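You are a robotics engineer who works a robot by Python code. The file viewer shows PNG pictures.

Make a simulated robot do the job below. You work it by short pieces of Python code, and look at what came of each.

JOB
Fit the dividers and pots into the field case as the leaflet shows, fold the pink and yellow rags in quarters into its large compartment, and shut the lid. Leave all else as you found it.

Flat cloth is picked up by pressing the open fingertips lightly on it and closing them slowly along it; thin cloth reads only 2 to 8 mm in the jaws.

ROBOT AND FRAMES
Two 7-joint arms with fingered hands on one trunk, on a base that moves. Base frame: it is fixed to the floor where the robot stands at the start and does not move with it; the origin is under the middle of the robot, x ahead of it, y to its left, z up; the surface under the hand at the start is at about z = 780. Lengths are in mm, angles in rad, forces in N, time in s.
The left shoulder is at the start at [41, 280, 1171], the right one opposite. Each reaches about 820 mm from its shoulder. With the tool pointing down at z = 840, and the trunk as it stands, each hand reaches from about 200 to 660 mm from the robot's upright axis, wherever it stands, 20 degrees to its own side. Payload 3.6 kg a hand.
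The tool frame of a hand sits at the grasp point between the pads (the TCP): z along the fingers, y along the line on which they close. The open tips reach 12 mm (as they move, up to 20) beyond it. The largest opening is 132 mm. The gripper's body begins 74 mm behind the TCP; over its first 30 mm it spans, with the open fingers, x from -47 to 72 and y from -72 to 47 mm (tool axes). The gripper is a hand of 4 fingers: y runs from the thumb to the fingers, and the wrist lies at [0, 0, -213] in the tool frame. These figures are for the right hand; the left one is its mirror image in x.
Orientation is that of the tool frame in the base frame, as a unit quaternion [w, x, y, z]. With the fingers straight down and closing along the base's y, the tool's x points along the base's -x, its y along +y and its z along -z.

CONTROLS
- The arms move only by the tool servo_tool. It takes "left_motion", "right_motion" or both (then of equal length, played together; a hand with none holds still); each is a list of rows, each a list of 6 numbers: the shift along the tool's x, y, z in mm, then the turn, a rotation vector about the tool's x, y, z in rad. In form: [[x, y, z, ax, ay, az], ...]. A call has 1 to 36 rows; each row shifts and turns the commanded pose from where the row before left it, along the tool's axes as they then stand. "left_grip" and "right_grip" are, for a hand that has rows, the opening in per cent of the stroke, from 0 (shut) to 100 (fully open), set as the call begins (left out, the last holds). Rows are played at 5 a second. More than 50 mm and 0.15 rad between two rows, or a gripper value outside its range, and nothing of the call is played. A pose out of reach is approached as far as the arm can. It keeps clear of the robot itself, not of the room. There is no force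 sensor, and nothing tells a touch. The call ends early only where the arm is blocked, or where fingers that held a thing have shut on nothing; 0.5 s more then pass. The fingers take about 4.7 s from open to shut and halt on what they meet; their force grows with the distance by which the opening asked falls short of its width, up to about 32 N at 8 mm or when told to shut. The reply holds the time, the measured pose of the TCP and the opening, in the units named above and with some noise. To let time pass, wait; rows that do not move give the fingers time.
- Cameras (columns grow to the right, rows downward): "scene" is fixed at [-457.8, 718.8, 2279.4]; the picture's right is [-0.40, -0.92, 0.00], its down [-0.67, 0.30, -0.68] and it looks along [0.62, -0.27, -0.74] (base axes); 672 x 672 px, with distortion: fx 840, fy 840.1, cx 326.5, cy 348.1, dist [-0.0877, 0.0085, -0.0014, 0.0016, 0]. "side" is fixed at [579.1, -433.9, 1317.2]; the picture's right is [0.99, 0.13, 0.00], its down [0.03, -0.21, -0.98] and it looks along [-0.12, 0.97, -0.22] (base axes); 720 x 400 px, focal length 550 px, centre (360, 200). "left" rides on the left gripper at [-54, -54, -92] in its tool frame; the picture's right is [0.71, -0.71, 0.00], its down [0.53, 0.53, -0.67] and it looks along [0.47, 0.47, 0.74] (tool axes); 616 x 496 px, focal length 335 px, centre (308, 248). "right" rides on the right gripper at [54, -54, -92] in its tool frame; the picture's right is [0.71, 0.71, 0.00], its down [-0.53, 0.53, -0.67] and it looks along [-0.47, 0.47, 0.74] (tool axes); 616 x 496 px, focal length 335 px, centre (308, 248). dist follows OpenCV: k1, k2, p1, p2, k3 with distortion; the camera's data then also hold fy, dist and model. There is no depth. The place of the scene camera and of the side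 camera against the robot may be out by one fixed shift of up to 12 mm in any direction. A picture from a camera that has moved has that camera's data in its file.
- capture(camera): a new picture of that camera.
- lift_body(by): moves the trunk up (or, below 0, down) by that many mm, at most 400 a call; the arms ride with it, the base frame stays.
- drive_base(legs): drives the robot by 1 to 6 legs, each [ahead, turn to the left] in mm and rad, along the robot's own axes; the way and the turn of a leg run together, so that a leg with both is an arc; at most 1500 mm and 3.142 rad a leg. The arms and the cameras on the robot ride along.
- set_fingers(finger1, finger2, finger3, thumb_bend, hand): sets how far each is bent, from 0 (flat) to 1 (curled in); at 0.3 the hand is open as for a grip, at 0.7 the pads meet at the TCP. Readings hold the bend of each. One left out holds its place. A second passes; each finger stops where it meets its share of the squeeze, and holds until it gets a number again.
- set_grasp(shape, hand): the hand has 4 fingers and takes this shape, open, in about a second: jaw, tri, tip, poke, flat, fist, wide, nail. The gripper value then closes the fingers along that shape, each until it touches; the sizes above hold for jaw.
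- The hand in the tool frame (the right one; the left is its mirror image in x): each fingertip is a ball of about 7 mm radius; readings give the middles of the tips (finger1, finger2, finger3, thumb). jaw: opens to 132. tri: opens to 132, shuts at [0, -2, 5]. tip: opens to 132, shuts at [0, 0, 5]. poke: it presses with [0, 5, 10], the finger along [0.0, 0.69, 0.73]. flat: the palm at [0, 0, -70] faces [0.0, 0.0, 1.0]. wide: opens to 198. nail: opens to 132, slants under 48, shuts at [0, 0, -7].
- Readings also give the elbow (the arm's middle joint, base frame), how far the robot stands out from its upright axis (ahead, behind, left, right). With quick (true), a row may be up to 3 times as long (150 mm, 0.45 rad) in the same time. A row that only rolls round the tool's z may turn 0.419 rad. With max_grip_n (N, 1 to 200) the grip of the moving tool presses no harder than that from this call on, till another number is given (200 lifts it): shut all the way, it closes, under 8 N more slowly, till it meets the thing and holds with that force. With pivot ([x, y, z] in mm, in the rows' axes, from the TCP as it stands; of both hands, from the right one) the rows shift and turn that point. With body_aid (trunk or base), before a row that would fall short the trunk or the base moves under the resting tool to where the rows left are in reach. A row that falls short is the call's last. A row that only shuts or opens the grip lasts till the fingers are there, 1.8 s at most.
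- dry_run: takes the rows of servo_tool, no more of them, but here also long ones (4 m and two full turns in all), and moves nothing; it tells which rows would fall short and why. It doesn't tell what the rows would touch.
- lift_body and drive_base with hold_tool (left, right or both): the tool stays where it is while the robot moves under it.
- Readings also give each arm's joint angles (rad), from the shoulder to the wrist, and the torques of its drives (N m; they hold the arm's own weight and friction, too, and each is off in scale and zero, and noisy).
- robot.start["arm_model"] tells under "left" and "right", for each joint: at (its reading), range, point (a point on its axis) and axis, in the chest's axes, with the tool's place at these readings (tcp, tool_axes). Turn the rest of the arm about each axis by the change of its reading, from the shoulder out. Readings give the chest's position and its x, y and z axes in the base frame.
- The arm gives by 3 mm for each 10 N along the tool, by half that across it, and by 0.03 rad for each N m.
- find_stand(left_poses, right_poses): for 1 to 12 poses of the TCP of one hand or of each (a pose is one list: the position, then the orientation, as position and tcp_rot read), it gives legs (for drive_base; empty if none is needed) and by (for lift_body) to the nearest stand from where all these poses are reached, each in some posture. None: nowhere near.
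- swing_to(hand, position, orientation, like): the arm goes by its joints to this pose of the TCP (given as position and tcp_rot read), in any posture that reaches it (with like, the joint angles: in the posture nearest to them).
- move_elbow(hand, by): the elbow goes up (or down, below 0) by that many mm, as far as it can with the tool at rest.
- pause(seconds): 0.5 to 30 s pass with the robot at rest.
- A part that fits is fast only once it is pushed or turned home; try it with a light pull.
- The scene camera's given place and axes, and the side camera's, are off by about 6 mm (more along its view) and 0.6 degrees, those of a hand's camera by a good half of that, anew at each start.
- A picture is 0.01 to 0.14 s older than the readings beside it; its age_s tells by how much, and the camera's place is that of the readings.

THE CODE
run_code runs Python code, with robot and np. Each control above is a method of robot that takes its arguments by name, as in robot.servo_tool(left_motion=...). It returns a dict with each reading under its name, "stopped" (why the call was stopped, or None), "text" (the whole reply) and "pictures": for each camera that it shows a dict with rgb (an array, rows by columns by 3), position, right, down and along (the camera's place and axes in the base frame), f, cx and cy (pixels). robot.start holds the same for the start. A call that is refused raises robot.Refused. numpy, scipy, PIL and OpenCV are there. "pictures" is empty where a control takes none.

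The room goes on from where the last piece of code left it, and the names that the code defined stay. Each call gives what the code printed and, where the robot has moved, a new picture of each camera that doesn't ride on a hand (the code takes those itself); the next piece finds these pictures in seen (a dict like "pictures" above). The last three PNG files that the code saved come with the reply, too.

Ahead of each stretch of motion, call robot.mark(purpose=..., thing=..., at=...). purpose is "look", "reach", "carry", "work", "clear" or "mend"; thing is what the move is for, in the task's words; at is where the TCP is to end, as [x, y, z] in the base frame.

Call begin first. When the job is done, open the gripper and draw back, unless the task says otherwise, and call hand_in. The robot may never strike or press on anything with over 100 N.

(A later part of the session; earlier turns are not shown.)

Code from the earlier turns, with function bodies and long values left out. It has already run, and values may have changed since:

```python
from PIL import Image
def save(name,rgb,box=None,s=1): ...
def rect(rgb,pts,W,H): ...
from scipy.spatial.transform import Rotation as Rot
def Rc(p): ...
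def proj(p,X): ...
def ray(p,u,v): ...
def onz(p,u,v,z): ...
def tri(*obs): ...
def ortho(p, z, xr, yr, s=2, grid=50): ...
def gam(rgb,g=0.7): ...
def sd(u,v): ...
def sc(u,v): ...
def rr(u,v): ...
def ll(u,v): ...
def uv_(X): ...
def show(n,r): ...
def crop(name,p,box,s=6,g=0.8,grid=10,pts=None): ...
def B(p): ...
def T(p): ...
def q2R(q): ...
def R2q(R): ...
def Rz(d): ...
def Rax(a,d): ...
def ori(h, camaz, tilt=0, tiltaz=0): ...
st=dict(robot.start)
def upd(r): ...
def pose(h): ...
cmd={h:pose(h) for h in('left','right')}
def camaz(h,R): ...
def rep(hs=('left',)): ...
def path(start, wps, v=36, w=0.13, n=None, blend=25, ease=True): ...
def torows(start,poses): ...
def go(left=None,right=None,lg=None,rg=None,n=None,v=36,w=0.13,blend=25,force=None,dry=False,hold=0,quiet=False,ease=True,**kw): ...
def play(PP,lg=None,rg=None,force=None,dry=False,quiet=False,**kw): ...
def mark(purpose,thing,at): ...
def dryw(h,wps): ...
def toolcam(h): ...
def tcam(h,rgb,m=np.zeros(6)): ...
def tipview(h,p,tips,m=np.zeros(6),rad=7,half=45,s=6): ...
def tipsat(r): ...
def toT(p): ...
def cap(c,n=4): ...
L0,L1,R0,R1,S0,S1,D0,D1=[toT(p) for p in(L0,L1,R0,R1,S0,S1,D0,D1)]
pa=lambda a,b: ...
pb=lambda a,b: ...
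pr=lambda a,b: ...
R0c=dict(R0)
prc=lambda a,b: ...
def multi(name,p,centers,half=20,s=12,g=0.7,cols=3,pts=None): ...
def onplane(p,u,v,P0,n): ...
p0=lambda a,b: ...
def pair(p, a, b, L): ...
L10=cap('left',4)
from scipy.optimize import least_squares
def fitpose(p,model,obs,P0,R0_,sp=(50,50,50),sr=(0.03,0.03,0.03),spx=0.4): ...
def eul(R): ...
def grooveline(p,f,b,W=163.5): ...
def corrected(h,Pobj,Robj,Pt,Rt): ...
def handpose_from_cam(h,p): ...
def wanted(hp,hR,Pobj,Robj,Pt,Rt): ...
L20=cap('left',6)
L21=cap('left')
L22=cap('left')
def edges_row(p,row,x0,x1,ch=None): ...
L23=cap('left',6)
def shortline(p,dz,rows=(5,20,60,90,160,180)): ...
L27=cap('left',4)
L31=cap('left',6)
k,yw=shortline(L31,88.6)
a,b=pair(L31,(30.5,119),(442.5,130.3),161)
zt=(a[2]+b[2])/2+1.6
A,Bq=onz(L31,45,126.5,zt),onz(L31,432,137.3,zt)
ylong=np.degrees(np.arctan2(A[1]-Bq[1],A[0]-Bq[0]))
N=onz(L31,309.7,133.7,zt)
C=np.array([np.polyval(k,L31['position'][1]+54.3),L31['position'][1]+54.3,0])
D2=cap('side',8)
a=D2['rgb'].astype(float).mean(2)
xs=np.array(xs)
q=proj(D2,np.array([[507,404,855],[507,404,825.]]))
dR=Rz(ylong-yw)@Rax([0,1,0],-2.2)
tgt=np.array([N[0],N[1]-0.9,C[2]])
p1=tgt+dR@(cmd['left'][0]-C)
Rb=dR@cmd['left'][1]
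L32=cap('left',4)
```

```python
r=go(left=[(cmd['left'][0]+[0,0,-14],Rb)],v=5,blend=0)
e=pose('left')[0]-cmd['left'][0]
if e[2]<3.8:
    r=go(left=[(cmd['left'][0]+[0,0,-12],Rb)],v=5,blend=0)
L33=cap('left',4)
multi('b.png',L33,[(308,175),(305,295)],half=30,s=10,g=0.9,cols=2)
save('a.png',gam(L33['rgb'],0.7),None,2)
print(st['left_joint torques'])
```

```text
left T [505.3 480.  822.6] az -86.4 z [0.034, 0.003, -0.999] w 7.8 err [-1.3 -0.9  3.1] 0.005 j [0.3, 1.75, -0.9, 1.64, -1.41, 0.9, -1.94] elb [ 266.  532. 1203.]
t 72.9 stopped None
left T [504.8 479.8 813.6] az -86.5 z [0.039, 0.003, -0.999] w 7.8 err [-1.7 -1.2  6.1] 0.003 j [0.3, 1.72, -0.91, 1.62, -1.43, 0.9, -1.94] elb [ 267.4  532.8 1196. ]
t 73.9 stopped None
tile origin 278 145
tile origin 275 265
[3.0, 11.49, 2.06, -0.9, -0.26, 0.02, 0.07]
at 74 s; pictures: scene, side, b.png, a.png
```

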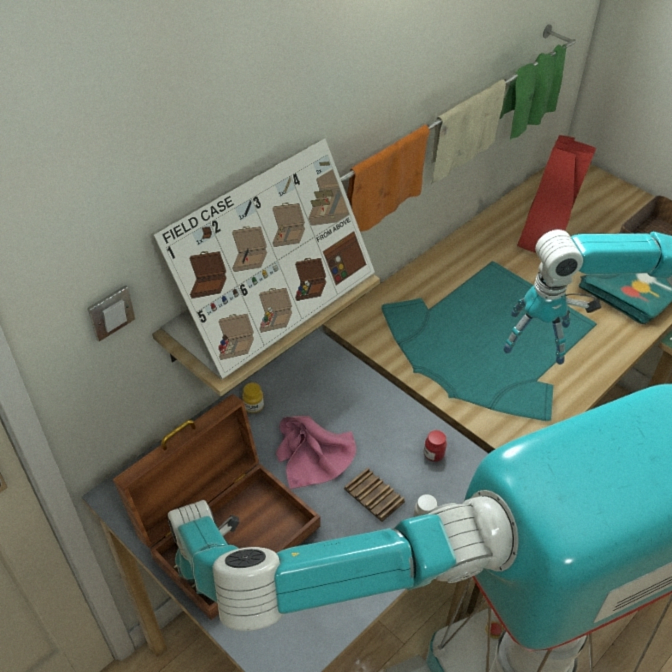

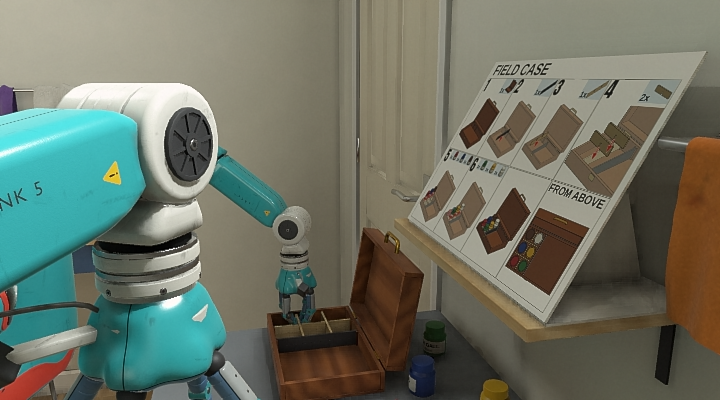

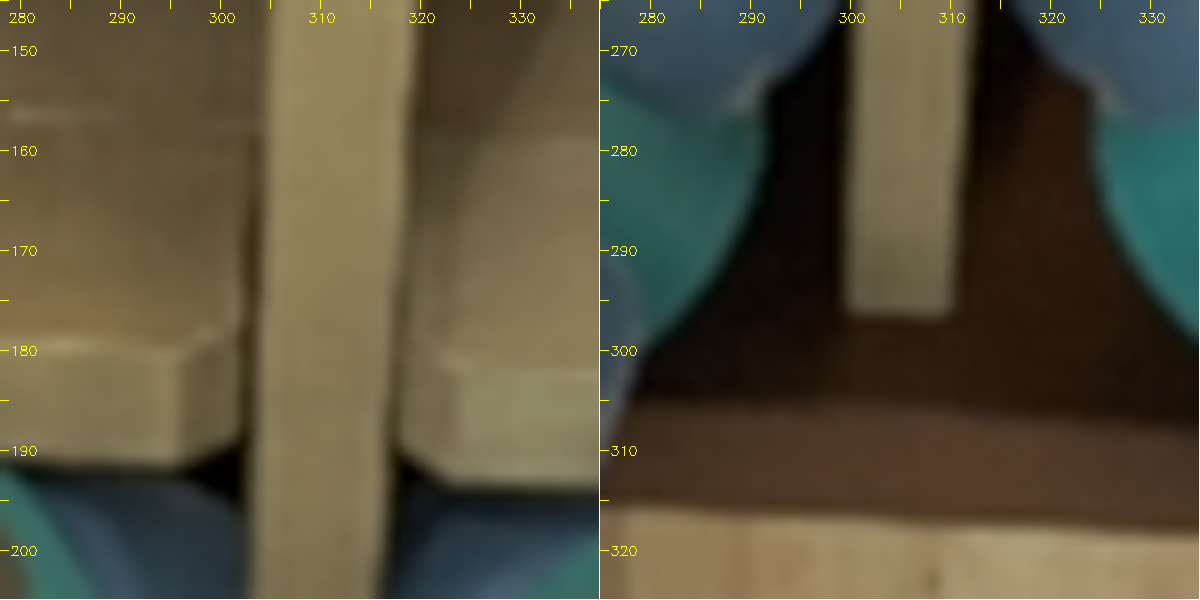

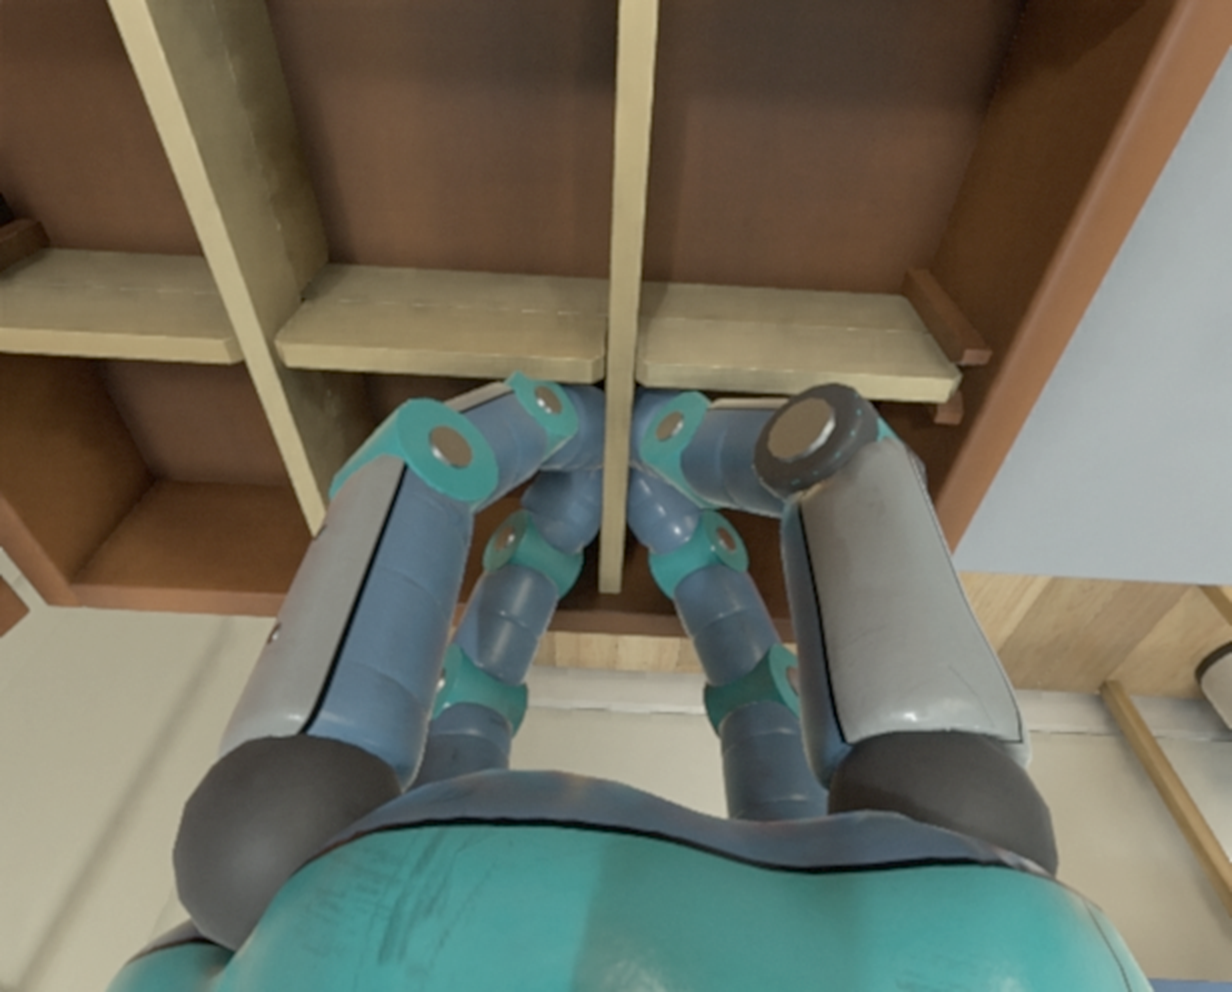

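```python
mark('clear','second short divider',(505,478,890))
r=go(left=[(cmd['left'][0]+[0,0,3.5],Rb)],n=2,lg=11,hold=1,quiet=True)
Rs=ori('left',-88.8)
r=go(left=[((505,480,850),Rb),((515,450,905),Rs)],v=30,blend=15)
L34=cap('left',4)
mark('reach','red pot',(415,-75,833))
r=go(left=[((420,-72,895),Rs)],v=44,lg=48)
L35=cap('left',4)
save('a.png',gam(L34['rgb'],0.7),None,2);save('b.png',gam(L35['rgb'],0.8),None,2)
```

```text
left T [514.3 449.5 907.7] az -88.7 z [0.002, -0.004, -1.0] w 14.1 err [-0.7 -0.5  2.7] 0.005 j [0.41, 1.85, -0.8, 1.72, -1.33, 1.12, -1.93] elb [ 260.   527.9 1239.9]
t 76.6 stopped None
left T [420.  -72.2 897.2] az -88.8 z [-0.001, -0.002, -1.0] w 63.5 err [ 0.  -0.2  2.2] 0.002 j [1.18, 0.52, -1.08, 1.74, -1.87, 1.71, -0.62] elb [ 432.8  215.9 1080. ]
t 79.8 stopped None
at 80 s; pictures: scene, side, a.png, b.png
```

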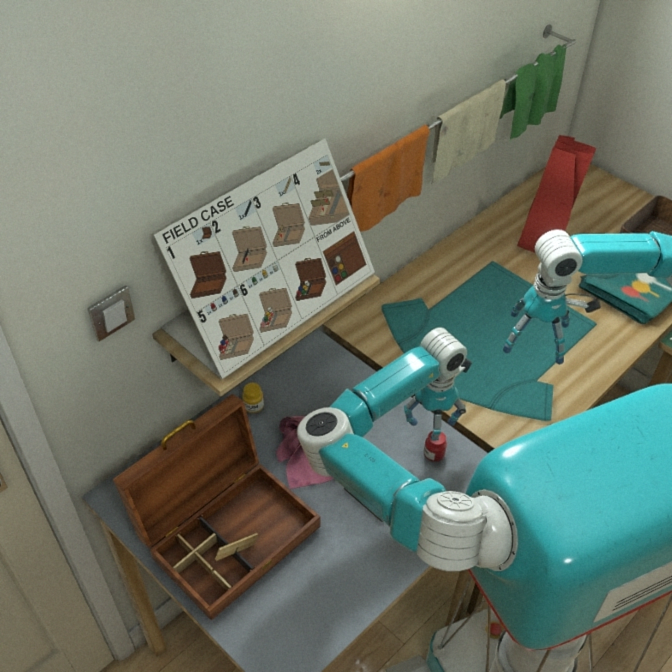

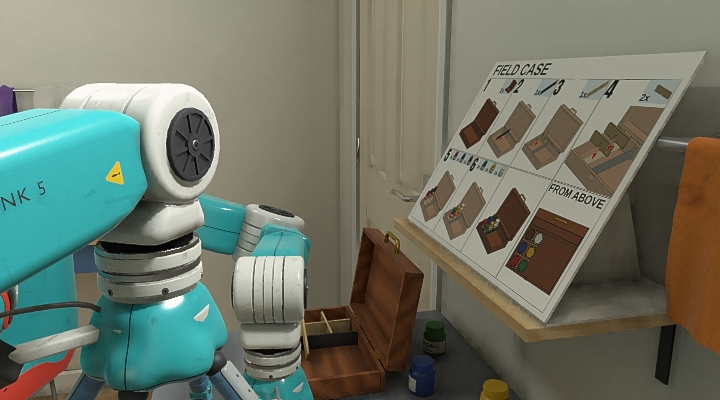

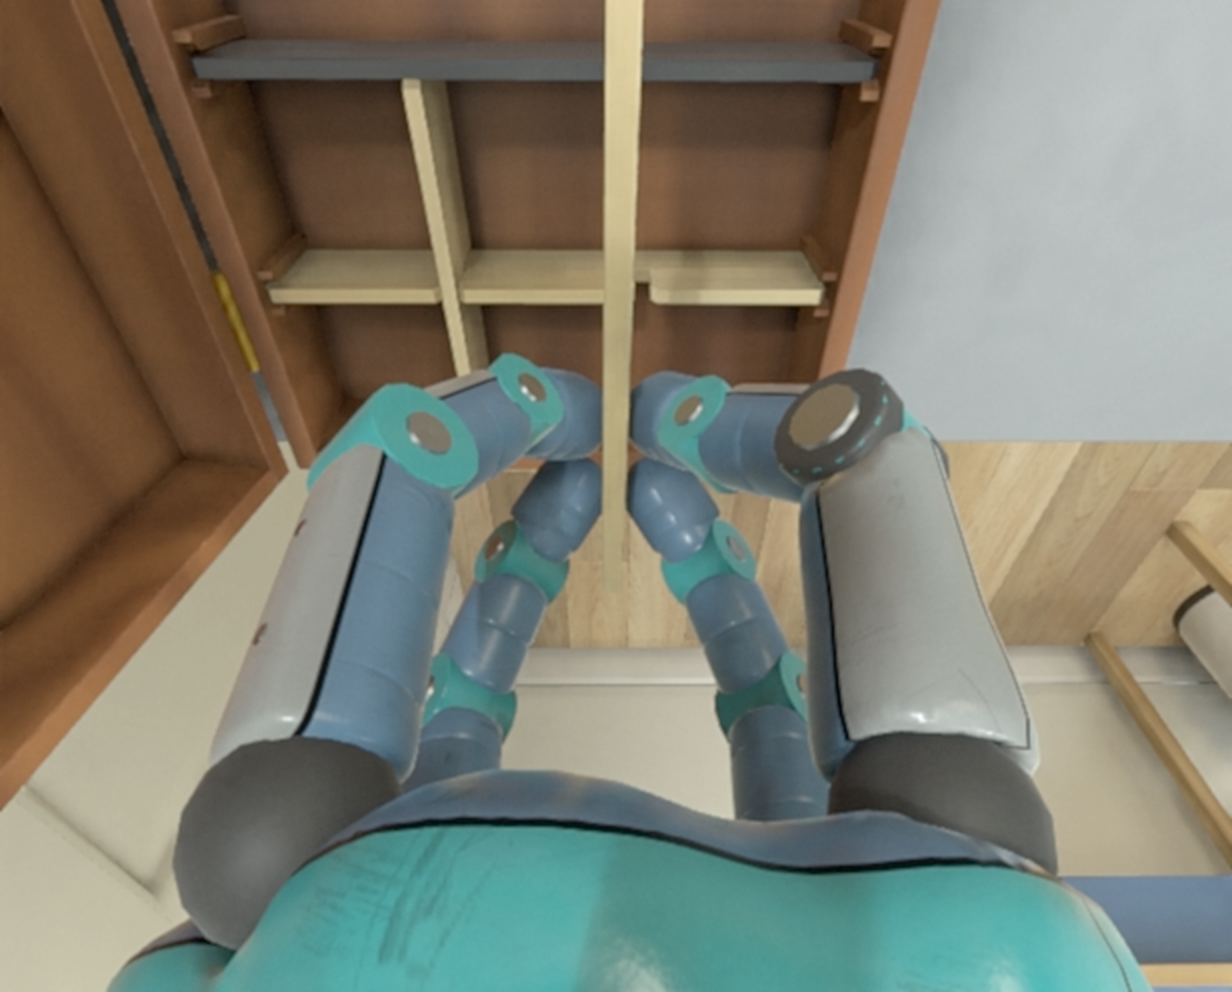

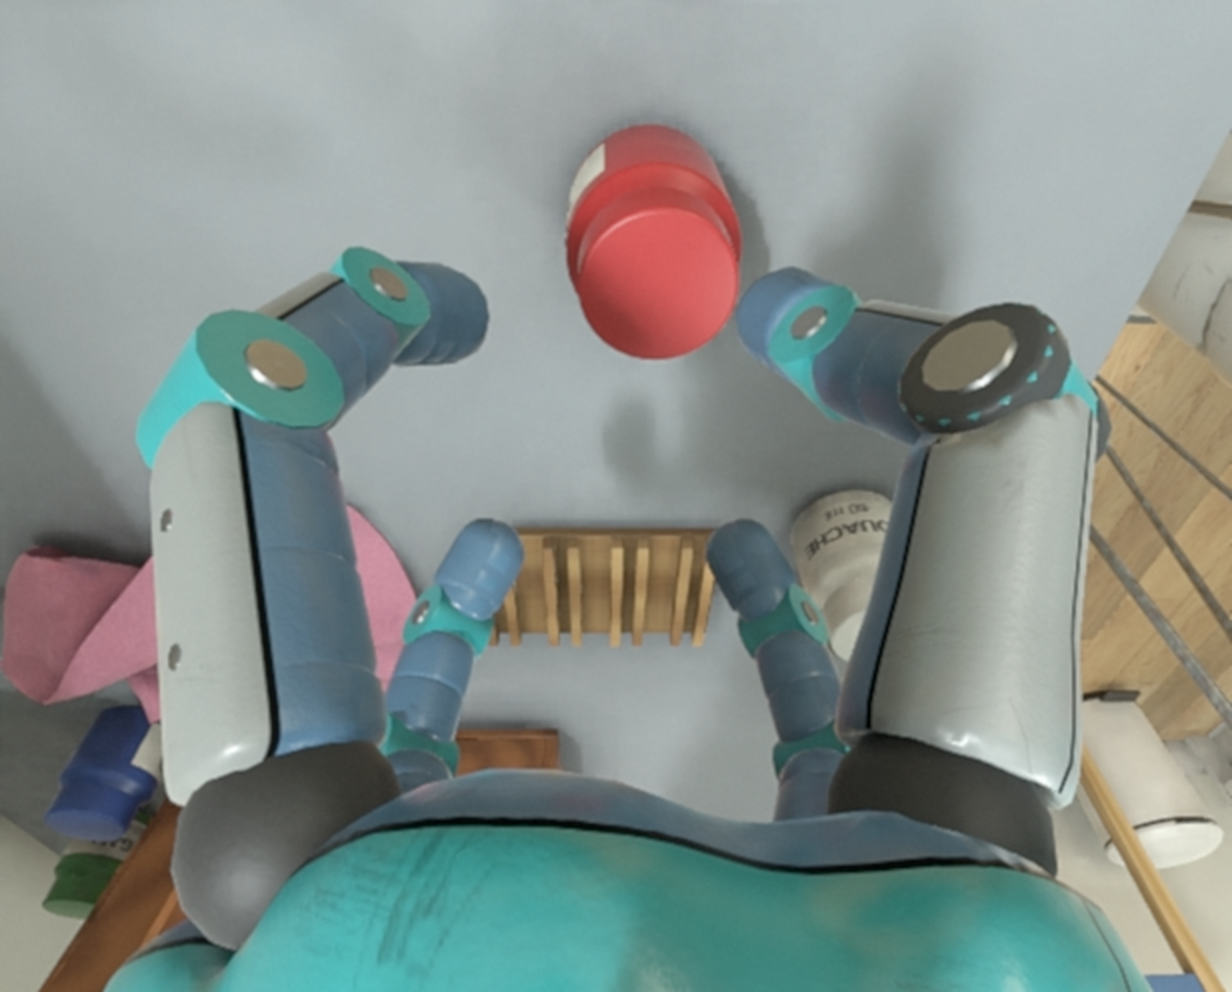

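```python
S2=cap('scene',12);D2=cap('side',12)
crop('a.png',S2,(140,470,330,630),7,0.7)
crop('b.png',D2,(280,290,400,400),10,0.7)
```

```text
at 80 s; pictures: a.png, b.png
```

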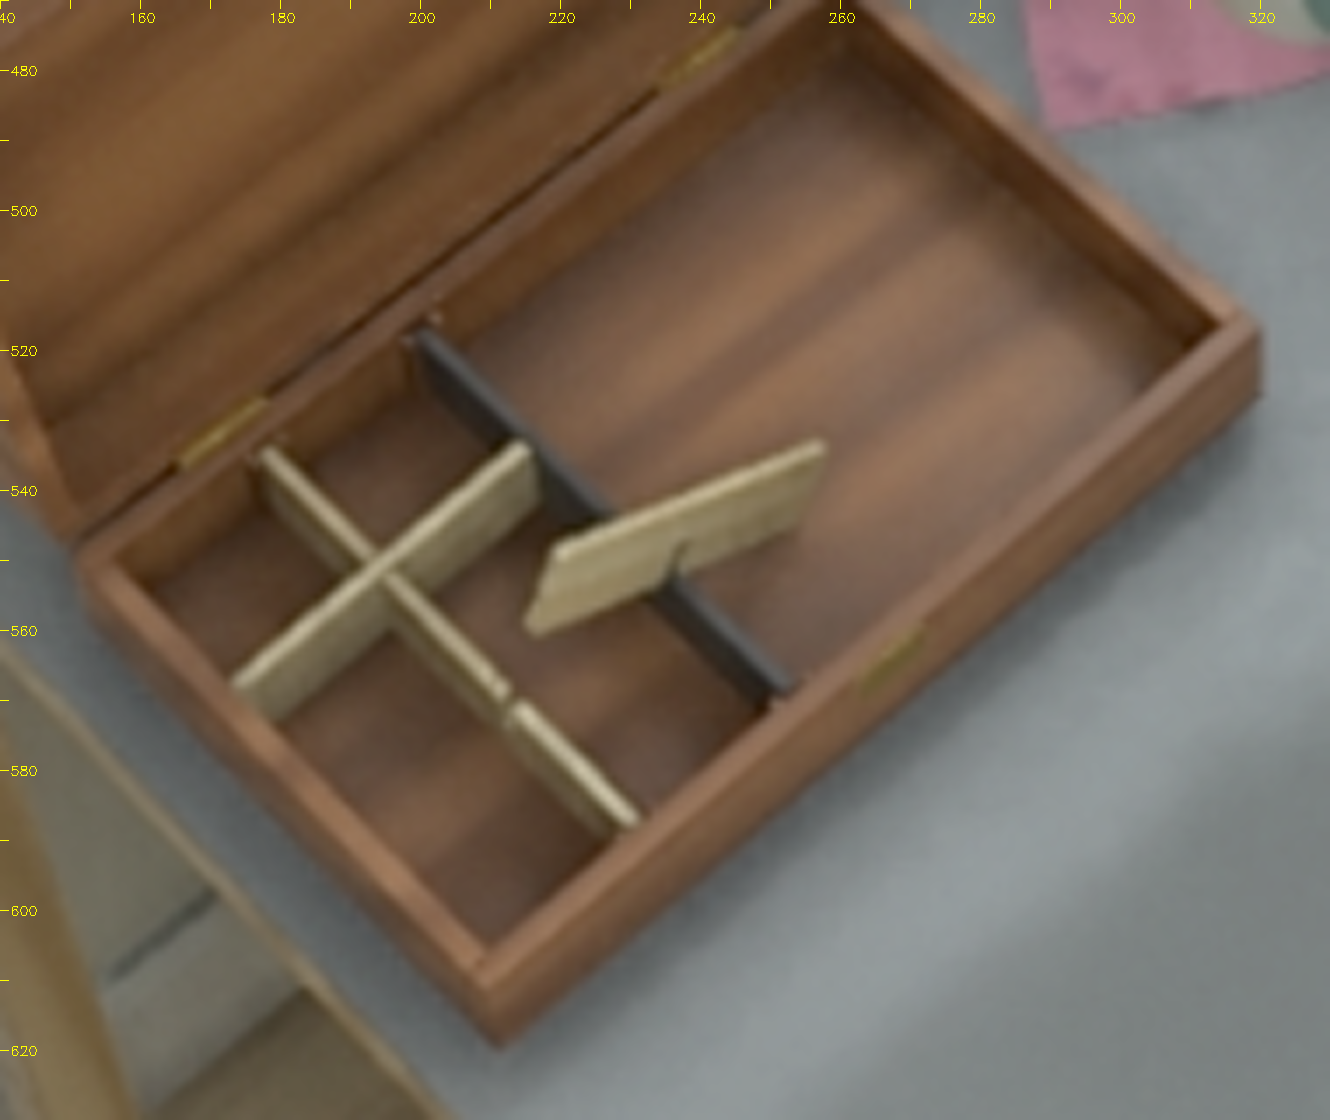

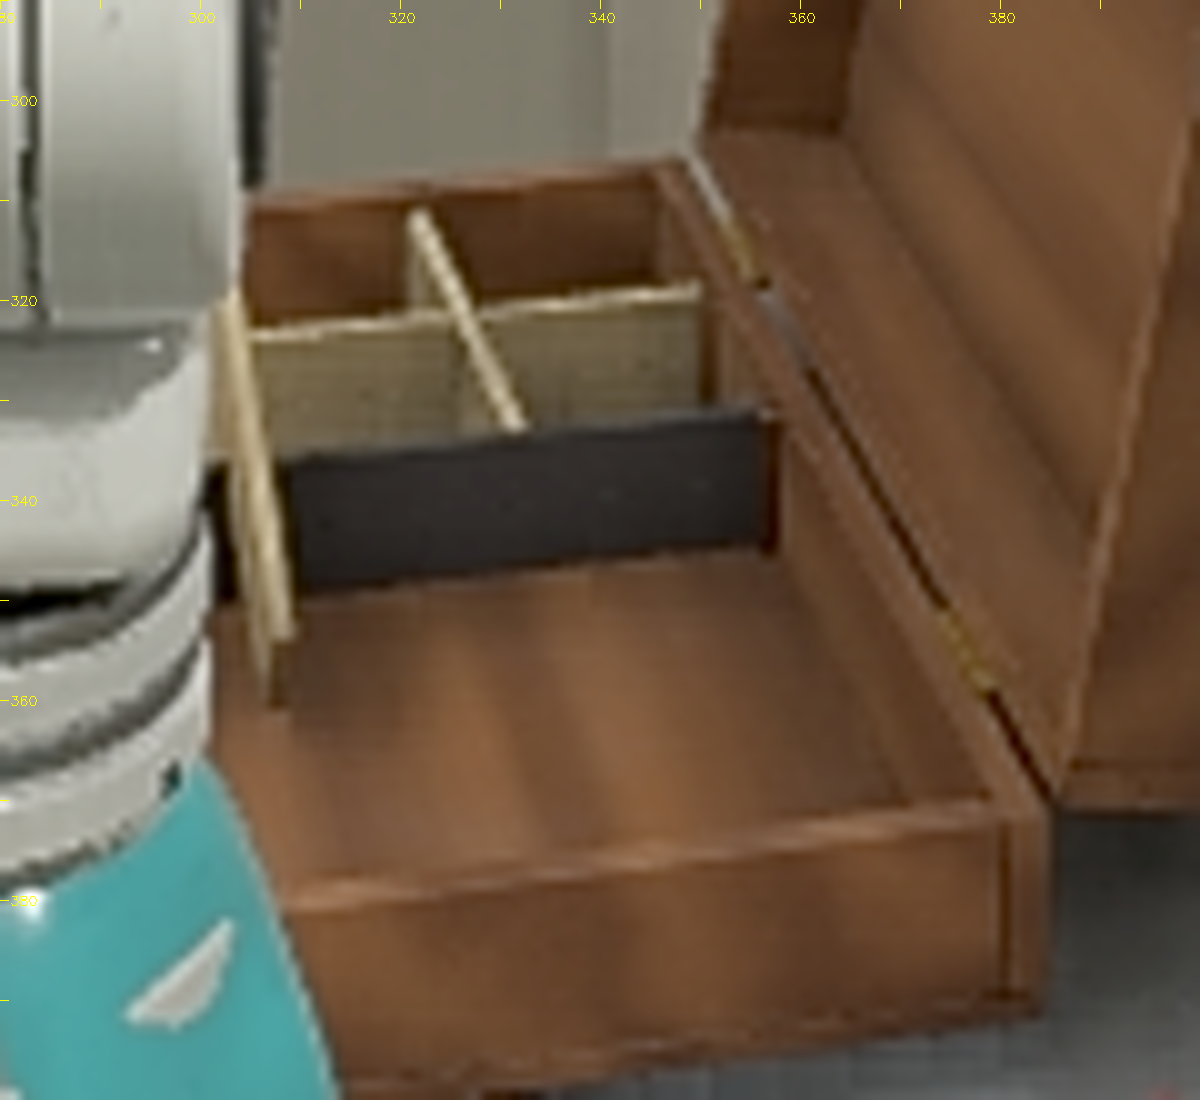

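```python
FRo=onz(L10,492.5,73,821.5); FRi=onz(L10,466,79,821.5); BLo=onz(L31,73.5,248.5,821.5); FLo=onz(L27,500,229,821.5); BRo=onz(L20,43,342.5,821.5); FRo2=onz(L0,402.5,44,821.5)
print(FRo,FRi,BLo,FLo,BRo,FRo2)
BRo_=FRo+(BLo-FLo); print(BRo_)
def refine(p,X,uv,sp=8,sr=0.015,spx=0.5):
    X=np.array(X,float);uv=np.array(uv,float)
    def mk(x):
        q=dict(p); q['position']=p['position']+x[:3]; M=Rc(p)@Rot.from_rotvec(x[3:]).as_matrix().T
        q['right'],q['down'],q['along']=M; return q
    s=least_squares(lambda x:np.r_[((proj(mk(x),X)-uv)/spx).ravel(),x[:3]/sp,x[3:]/sr],np.zeros(6),x_scale=[1,1,1,.001,.001,.001],loss='soft_l1')
    print(s.x[:3],np.degrees(s.x[3:]).round(2).tolist(),np.round(proj(mk(s.x),X)-uv,1).tolist()); return mk(s.x)
c7=lambda a,b:(140+a/7,470+b/7); c10=lambda a,b:(280+a/10,290+b/10)
def circfit(p,uvs,z):
    P=np.array([onz(p,u,v,z)[:2] for u,v in uvs]); s=least_squares(lambda x:np.linalg.norm(P-x[:2],axis=1)-x[2],np.r_[P.mean(0),18]); return s.x
for z in (832,836,840): print('red',z,circfit(L35,[(329,104.5),(329,179.5),(290,141),(368.7,141),(301,115.5),(357,168)],z))
print(tri((L35,329.3,141),(R0c,262,106)),tri((L35,329.3,141),(R1,424,208)))
SX=[(615.3,460.5,817),(454.3,457.1,817),(562.5,459.3,817),(563.6,406.3,817),(561.4,512.3,817),(616.4,404,817),(455.5,400.5,817),FRo,FLo,BLo]
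SU=[c7(*q) for q in[(265,455),(633,825),(382,568),(524,452),(236,688),(420,337),(790,692),(1255,322),(487,982),(78,560)]]
Sc=refine(S2,SX,SU)
Dc=refine(D2,[(561.4,512.3,817),(563.6,406.3,817),(615.3,460.5,817),(616.4,404,817),BRo_,BLo],[c10(*q) for q in[(419,213),(517,428),(700,288),(762,412),(1050,812),(683,160)]])
for n,a,b in[('left top',(557,550),(232,293)),('right top',(824,444),(285,635)),('right bot',(815,503),(271,705))]:
    print(n,tri((Sc,*c7(*a)),(Dc,*c10(*b))))
```

```text
[449.4 229.3 821.5] [457.4 236.6 821.5] [621.7 521.2 821.5] [444.  518.1 821.5] [630.7 233.6 821.5] [450.9 229.5 821.5]
[627.1 232.4 821.5]
red 832 [410.3 -76.4  19.5]
red 836 [410.6 -78.2  19. ]
red 840 [410.9 -80.1  18.5]
(array([409.5, -73.7, 821.6]), [0.1, 0.1]) (array([408.6, -75.3, 834. ]), [4.0, 4.0])
[-11.1   2.8  12.6] [0.05, 0.19, -0.27] [[-0.1, -0.4], [0.5, -0.3], [0.1, 0.3], [0.4, 0.1], [-0.2, 0.3], [-0.3, -0.8], [0.2, -0.3], [0.0, 0.2], [-0.4, 0.5], [-0.2, 0.1]]
[-4.5  3.2  1. ] [-0.08, -0.14, -0.2] [[0.0, 0.3], [-0.4, 0.1], [0.8, 0.4], [0.9, -0.4], [-0.3, -0.0], [-0.3, -0.3]]
left top (array([514.6, 427.6, 844.5]), [5.0, 5.0])
right top (array([509.3, 341.5, 812.1]), [0.5, 0.5])
right bot (array([506.6, 349.7, 793.1]), [0.3, 0.3])
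at 80 s; pictures: none, as the robot has not moved
```

```python
def fitmulti(obs,P0,R0_,sr=0.5):
    def f(x):
        R=Rot.from_rotvec(x[3:]).as_matrix()@R0_
        return np.r_[np.concatenate([(proj(p,np.array([P0+x[:3]+R@np.array(m,float)]))[0]-uv)/s for p,m,uv,s in obs]),x[3:]/sr]
    s=least_squares(f,np.zeros(6),x_scale=[1,1,1,.01,.01,.01]); x=s.x; print('res',np.round(s.fun[:-3],1))
    return P0+x[:3],Rot.from_rotvec(x[3:]).as_matrix()@R0_
# short divider: origin bottom middle, length along v, top at z=29.8
obs=[(Sc,(0,52.5,29.3),c7(558,551),.6),(Sc,(0,-52.5,29.3),c7(823,445),.6),(Sc,(-2,-52.5,1),c7(816,503),.8),(Sc,(-2,52.5,1),c7(529,630),.8),(Sc,(-2,0,15),c7(685,546),.8),
     (Dc,(0,52,29.8),c10(232,295),.6),(Dc,(0,-53,28.5),c10(285,635),.6),(Dc,(0,-53,1.5),c10(271,703),.8)]
Ps,Rs_=fitmulti(obs,np.array([510,400,805.]),np.eye(3)); print(Ps,eul(Rs_))
cs=np.array([Ps+Rs_@np.array(m) for m in[(0,53,29.8),(0,-53,29.8),(0,-53,0),(0,53,0),(0,0,15)]]); print(cs)
crop('a.png',S2,(200,520,270,580),14,0.7,pts=proj(Sc,cs)); crop('b.png',D2,(290,310,330,370),16,0.7,pts=proj(Dc,cs))
```

```text
res [-2.7  5.4  4.4 -2.3  1.1 -0.2  0.   2.1  0.8 -1.1  2.8 -8.1 -0.1  1.7  2.5  5.2]
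[513.5 395.5 803.3] [19.47, -2.86, -4.83]
[[514.6 435.6 849. ]
 [507.9 335.9 813.7]
 [510.1 345.7 785.7]
 [516.8 445.4 820.9]
 [512.3 390.6 817.4]]
at 80 s; pictures: a.png, b.png
```

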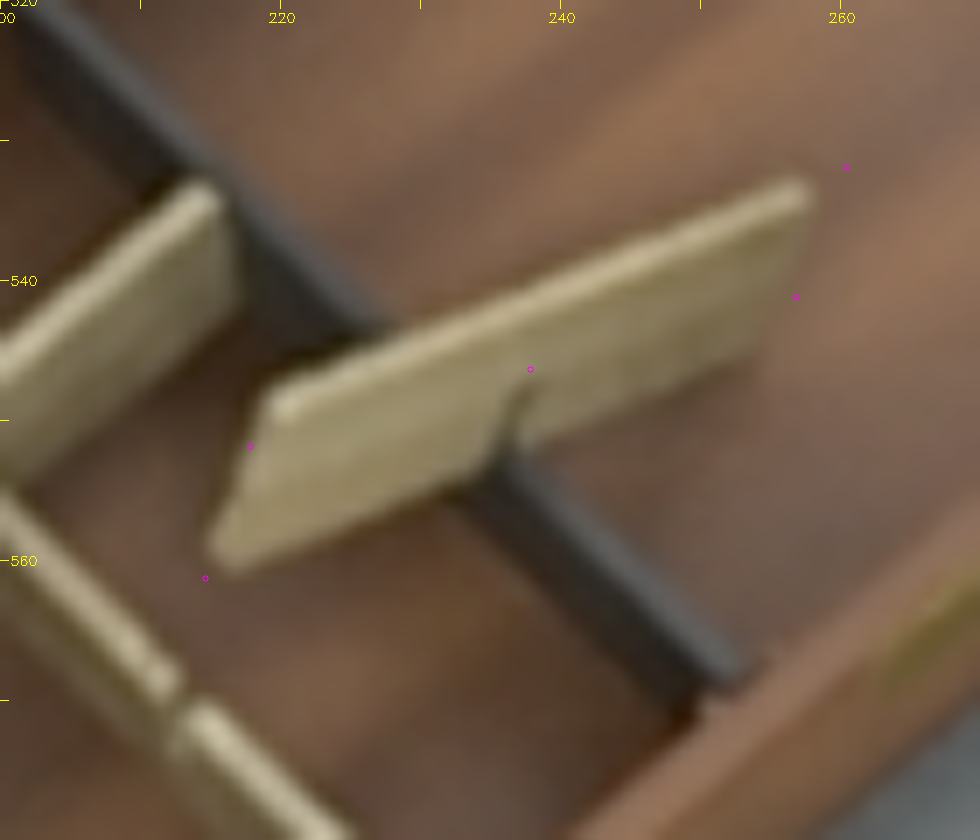

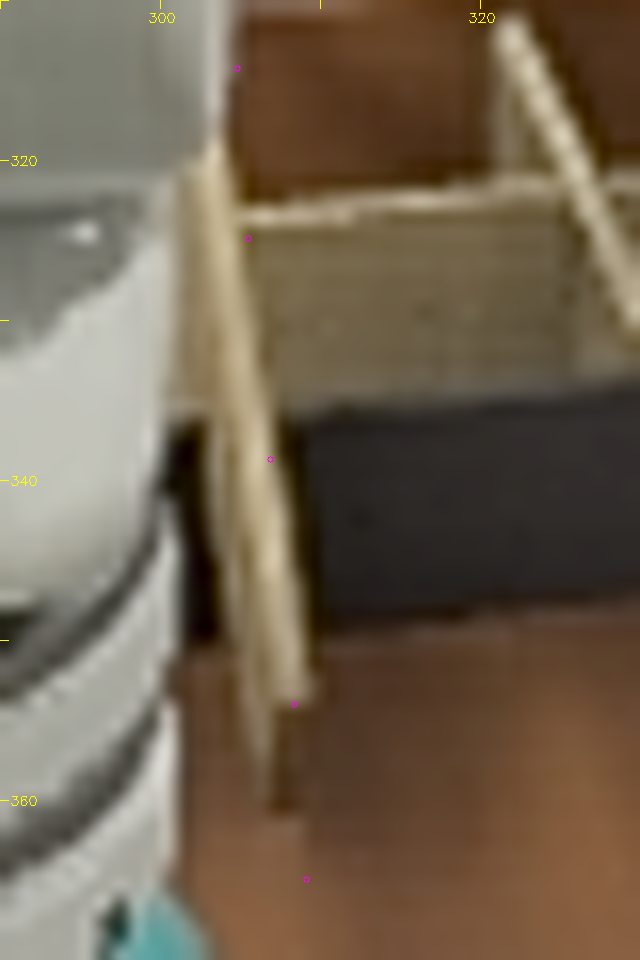

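```python
obs2=obs[:5]+obs[6:]
Ps,Rs_=fitmulti(obs2,np.array([510,400,815.]),Rax([1,0,0],33)); print(Ps,eul(Rs_))
cs=np.array([Ps+Rs_@np.array(m) for m in[(0,53,29.8),(0,-53,29.8),(0,-53,0),(0,53,0),(0,0,15)]]); print(cs)
crop('a.png',S2,(200,520,270,580),14,0.7,pts=proj(Sc,cs)); crop('b.png',D2,(290,300,330,370),14,0.7,pts=proj(Dc,cs))
```

```text
res [-0.6  0.4  1.6 -1.1 -1.9  2.6  0.6  0.4  0.2 -1.6 -0.2 -1.   0.6  1.2]
[509.3 400.6 812.9] [27.55, 0.98, -0.79]
[[510.6 433.7 863.8]
 [508.5 339.8 814.8]
 [508.2 353.6 788.4]
 [510.3 447.5 837.4]
 [509.4 393.6 826.2]]
at 80 s; pictures: a.png, b.png
```

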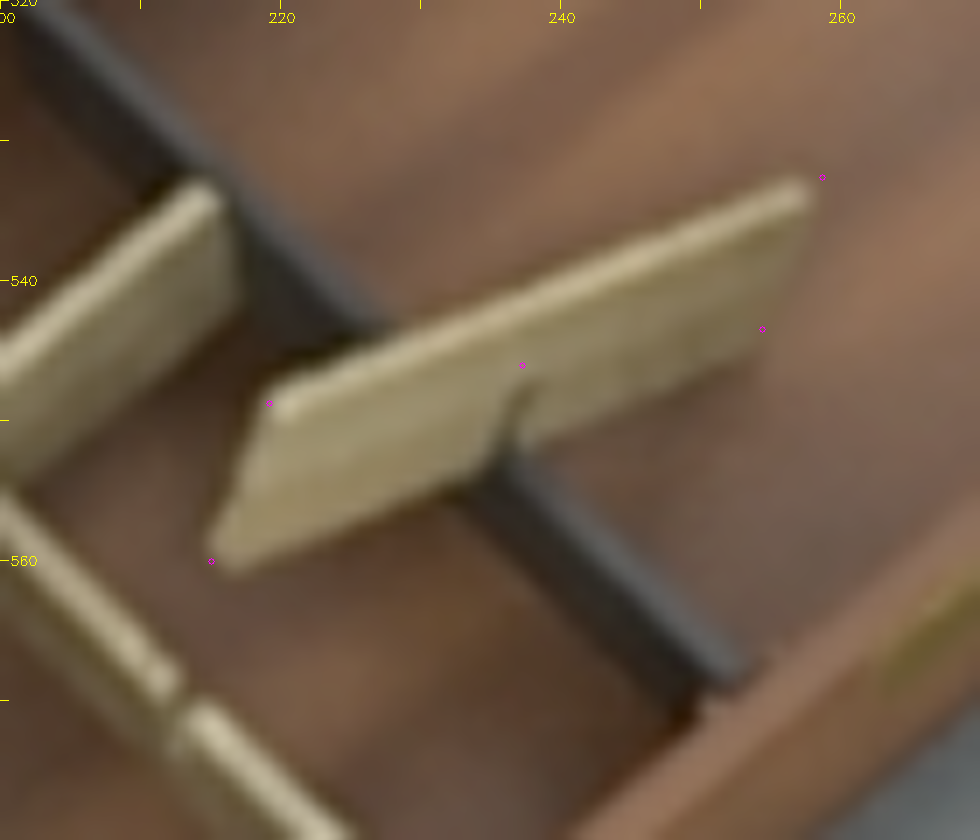

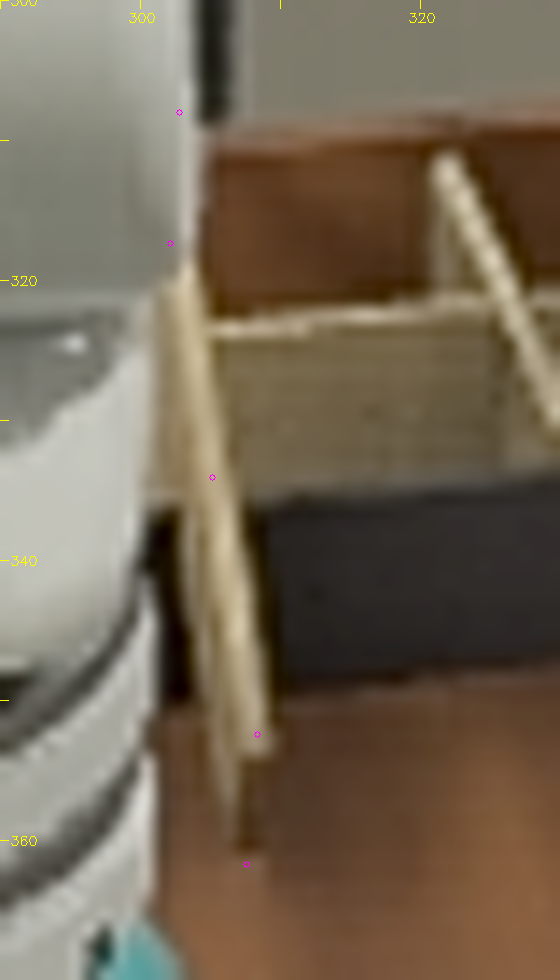

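```python
mark('mend','second short divider',(508.5,408,847))
Rp=Rax([1,0,0],29); av=Rp@[0,1,0]; nv=Rp@[0,0,1]; Tc=np.array([509.6,386.6,839.6])
Rg=Rp@ori('left',-89.5)
vp=Tc+[-1,0,0]-3.7*av+51*nv
dryw('left',[(vp,Rg),(Tc+22.4*av-4*nv,Rg)])
r=go(left=[((490,280,905),Rax([1,0,0],22)@ori('left',-89.5)),(vp,Rg)],v=42,lg=32)
L36=cap('left',6); D3=cap('side',8)
save('a.png',gam(L36['rgb'],0.7),None,2)
crop('b.png',D3,(270,270,350,380),10,0.7)
```

```text
every row is in reach
left fingertips at the last pose, as now bent (base frame): [[372.0, 547.0, 831.0], [354.0, 591.0, 857.0], [304.0, 573.0, 857.0], [320.0, 529.0, 831.0]]
left T [508.1 358.7 884.1] az -89.3 z [-0.004, 0.485, -0.874] w 42.2 err [-0.5  0.1  1.7] 0.004 j [0.92, 1.46, -1.19, 1.94, -1.91, 1.68, -1.26] elb [ 350.2  477.1 1171.1]
t 82.7 stopped None
at 83 s; pictures: scene, side, a.png, b.png
```

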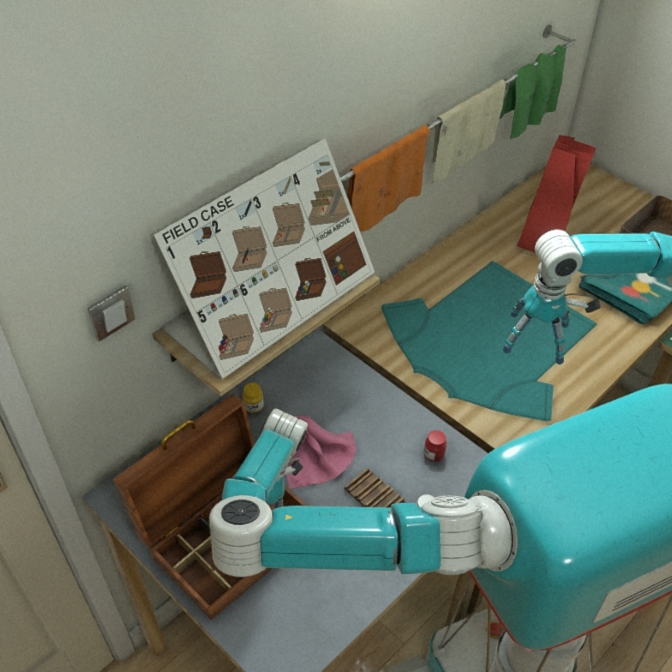

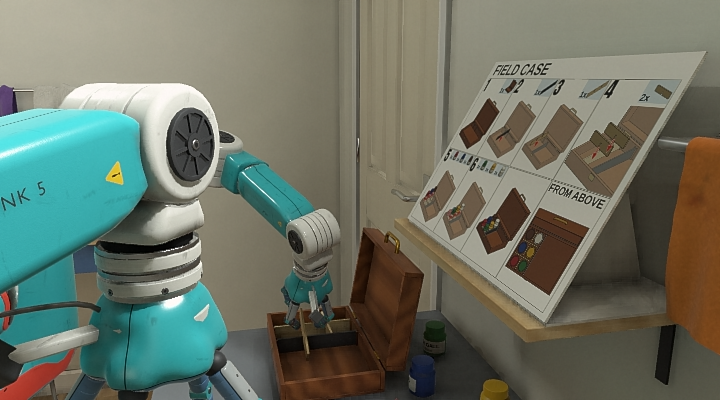

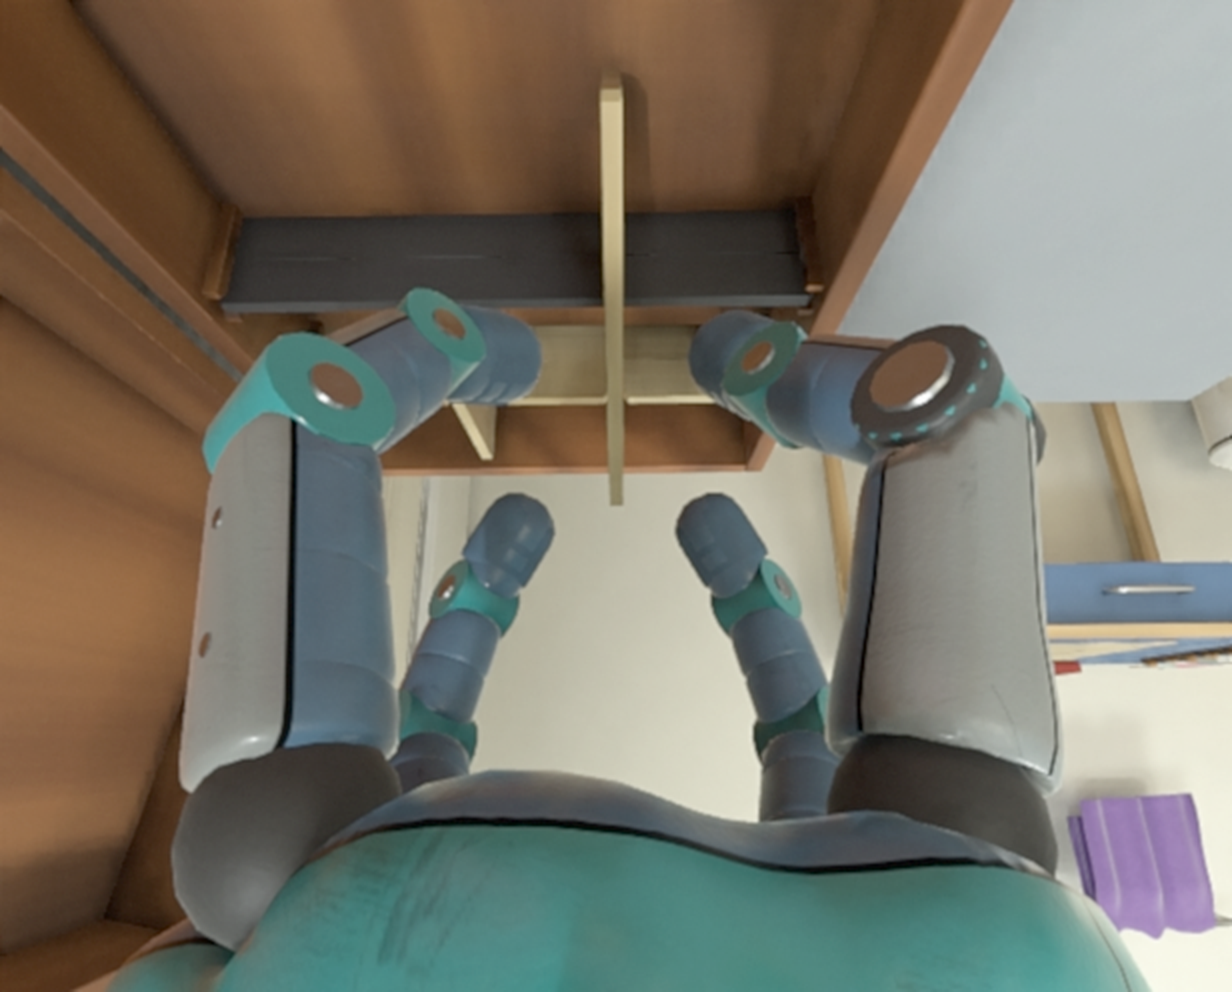

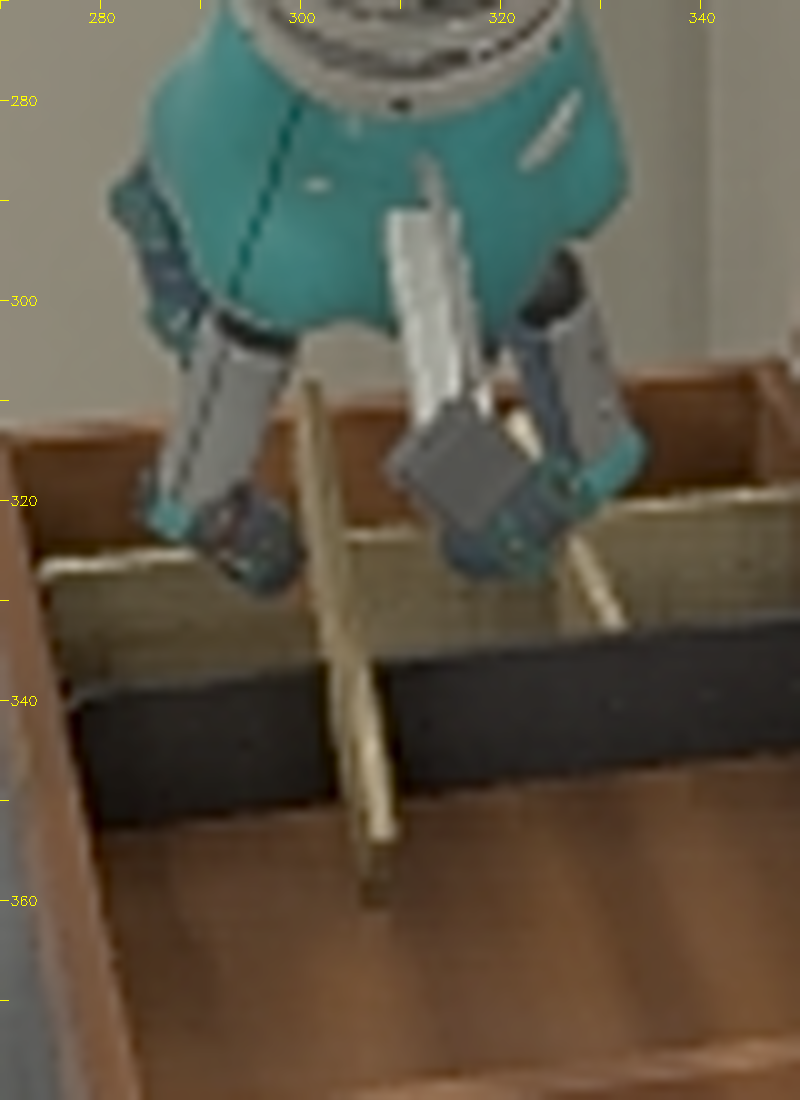

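```python
multi('a.png',L36,[(306,50),(308,243),(300,150)],half=22,s=12,g=0.9,cols=3)
```

```text
tile origin 284 28
tile origin 286 221
tile origin 278 128
at 83 s; pictures: a.png
```

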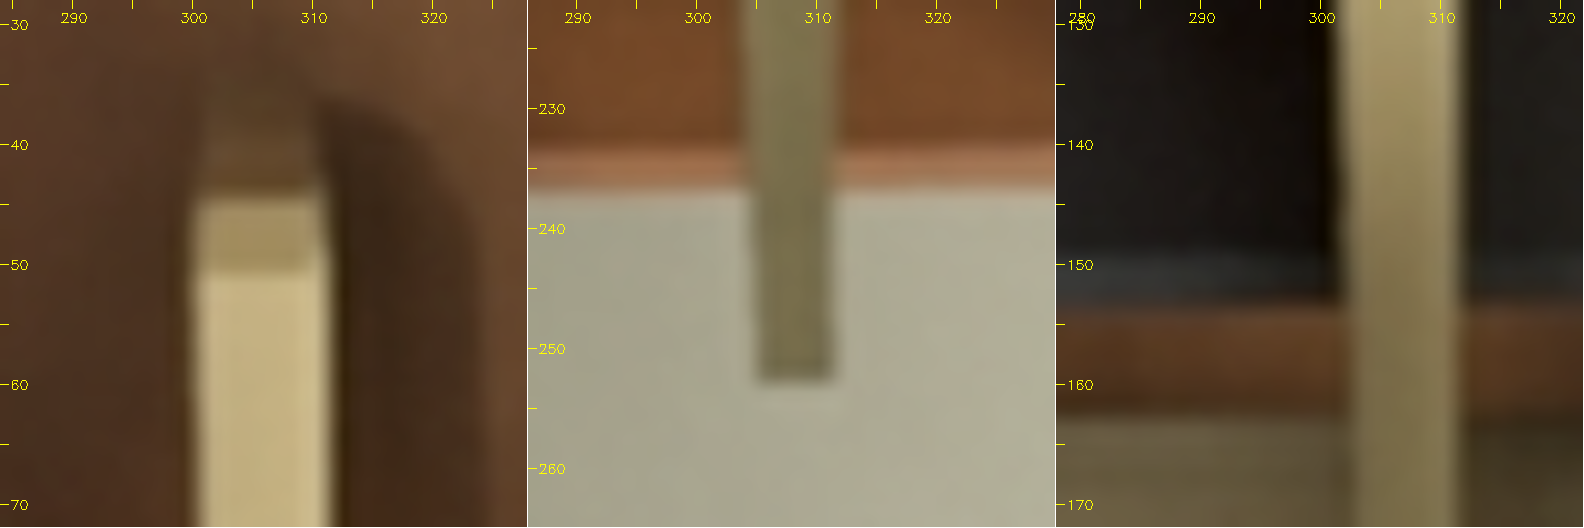

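```python
Rg2=Rax(nv,1.3)@Rg
tg=cmd['left'][0]+26.3*av-55*nv+[-0.7,0,0]
r=go(left=[(tg+22*nv,Rg2),(tg,Rg2)],v=18,blend=8,lg=22)
L37=cap('left')
r=go(left=[cmd['left']],lg=0,force=25,hold=1)
print(st['left_fingertips'])
L38=cap('left')
save('a.png',gam(L38['rgb'],0.7),None,2)
ims=[crop(None,p,(290,275,325,310),10) for p in(L21,L22,L37,L38)]; Image.fromarray(np.hstack(ims)).save('c.png')
for p in(L21,L22,L37,L38): print([ (row,np.round(np.diff(edges_row(p,row,290,335))[0],2),np.round(np.mean(edges_row(p,row,290,335)),2)) for row in(5,20,60,90,130)])
```

```text
left T [507.  408.3 848.8] az -87.9 z [-0.004, 0.486, -0.874] w 29.1 err [-0.9  0.   1.7] 0.004 j [0.81, 1.52, -1.22, 1.88, -1.97, 1.53, -1.32] elb [ 331.6  493.2 1170.1]
t 84.0 stopped None
left T [507.  408.4 849.1] az -87.9 z [-0.004, 0.486, -0.874] w 7.2 err [-0.9  0.1  2. ] 0.004 j [0.81, 1.52, -1.22, 1.88, -1.97, 1.53, -1.32] elb [ 331.6  493.2 1170.1]
t 85.6 stopped None
[[-7.4, -0.1, 3.9], [0.0, 8.1, 4.2], [7.7, -0.5, 4.4], [0.0, -8.0, 4.3]]
[(5, np.float64(18.24), np.float64(313.57)), (20, np.float64(18.41), np.float64(313.14)), (60, np.float64(17.46), np.float64(312.0)), (90, np.float64(16.56), np.float64(311.29)), (130, np.float64(15.51), np.float64(310.46))]
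[(5, np.float64(18.78), np.float64(311.13)), (20, np.float64(18.64), np.float64(310.87)), (60, np.float64(17.33), np.float64(309.8)), (90, np.float64(16.69), np.float64(309.17)), (130, np.float64(15.57), np.float64(308.49))]
[(5, np.float64(18.16), np.float64(310.51)), (20, np.float64(17.91), np.float64(310.37)), (60, np.float64(16.96), np.float64(309.88)), (90, np.float64(16.3), np.float64(309.41)), (130, np.float64(15.11), np.float64(308.84))]
[(5, np.float64(18.99), np.float64(311.11)), (20, np.float64(18.53), np.float64(310.81)), (60, np.float64(17.28), np.float64(310.14)), (90, np.float64(16.78), np.float64(309.65)), (130, np.float64(15.53), np.float64(308.84))]
at 86 s; pictures: scene, side, a.png, c.png
```

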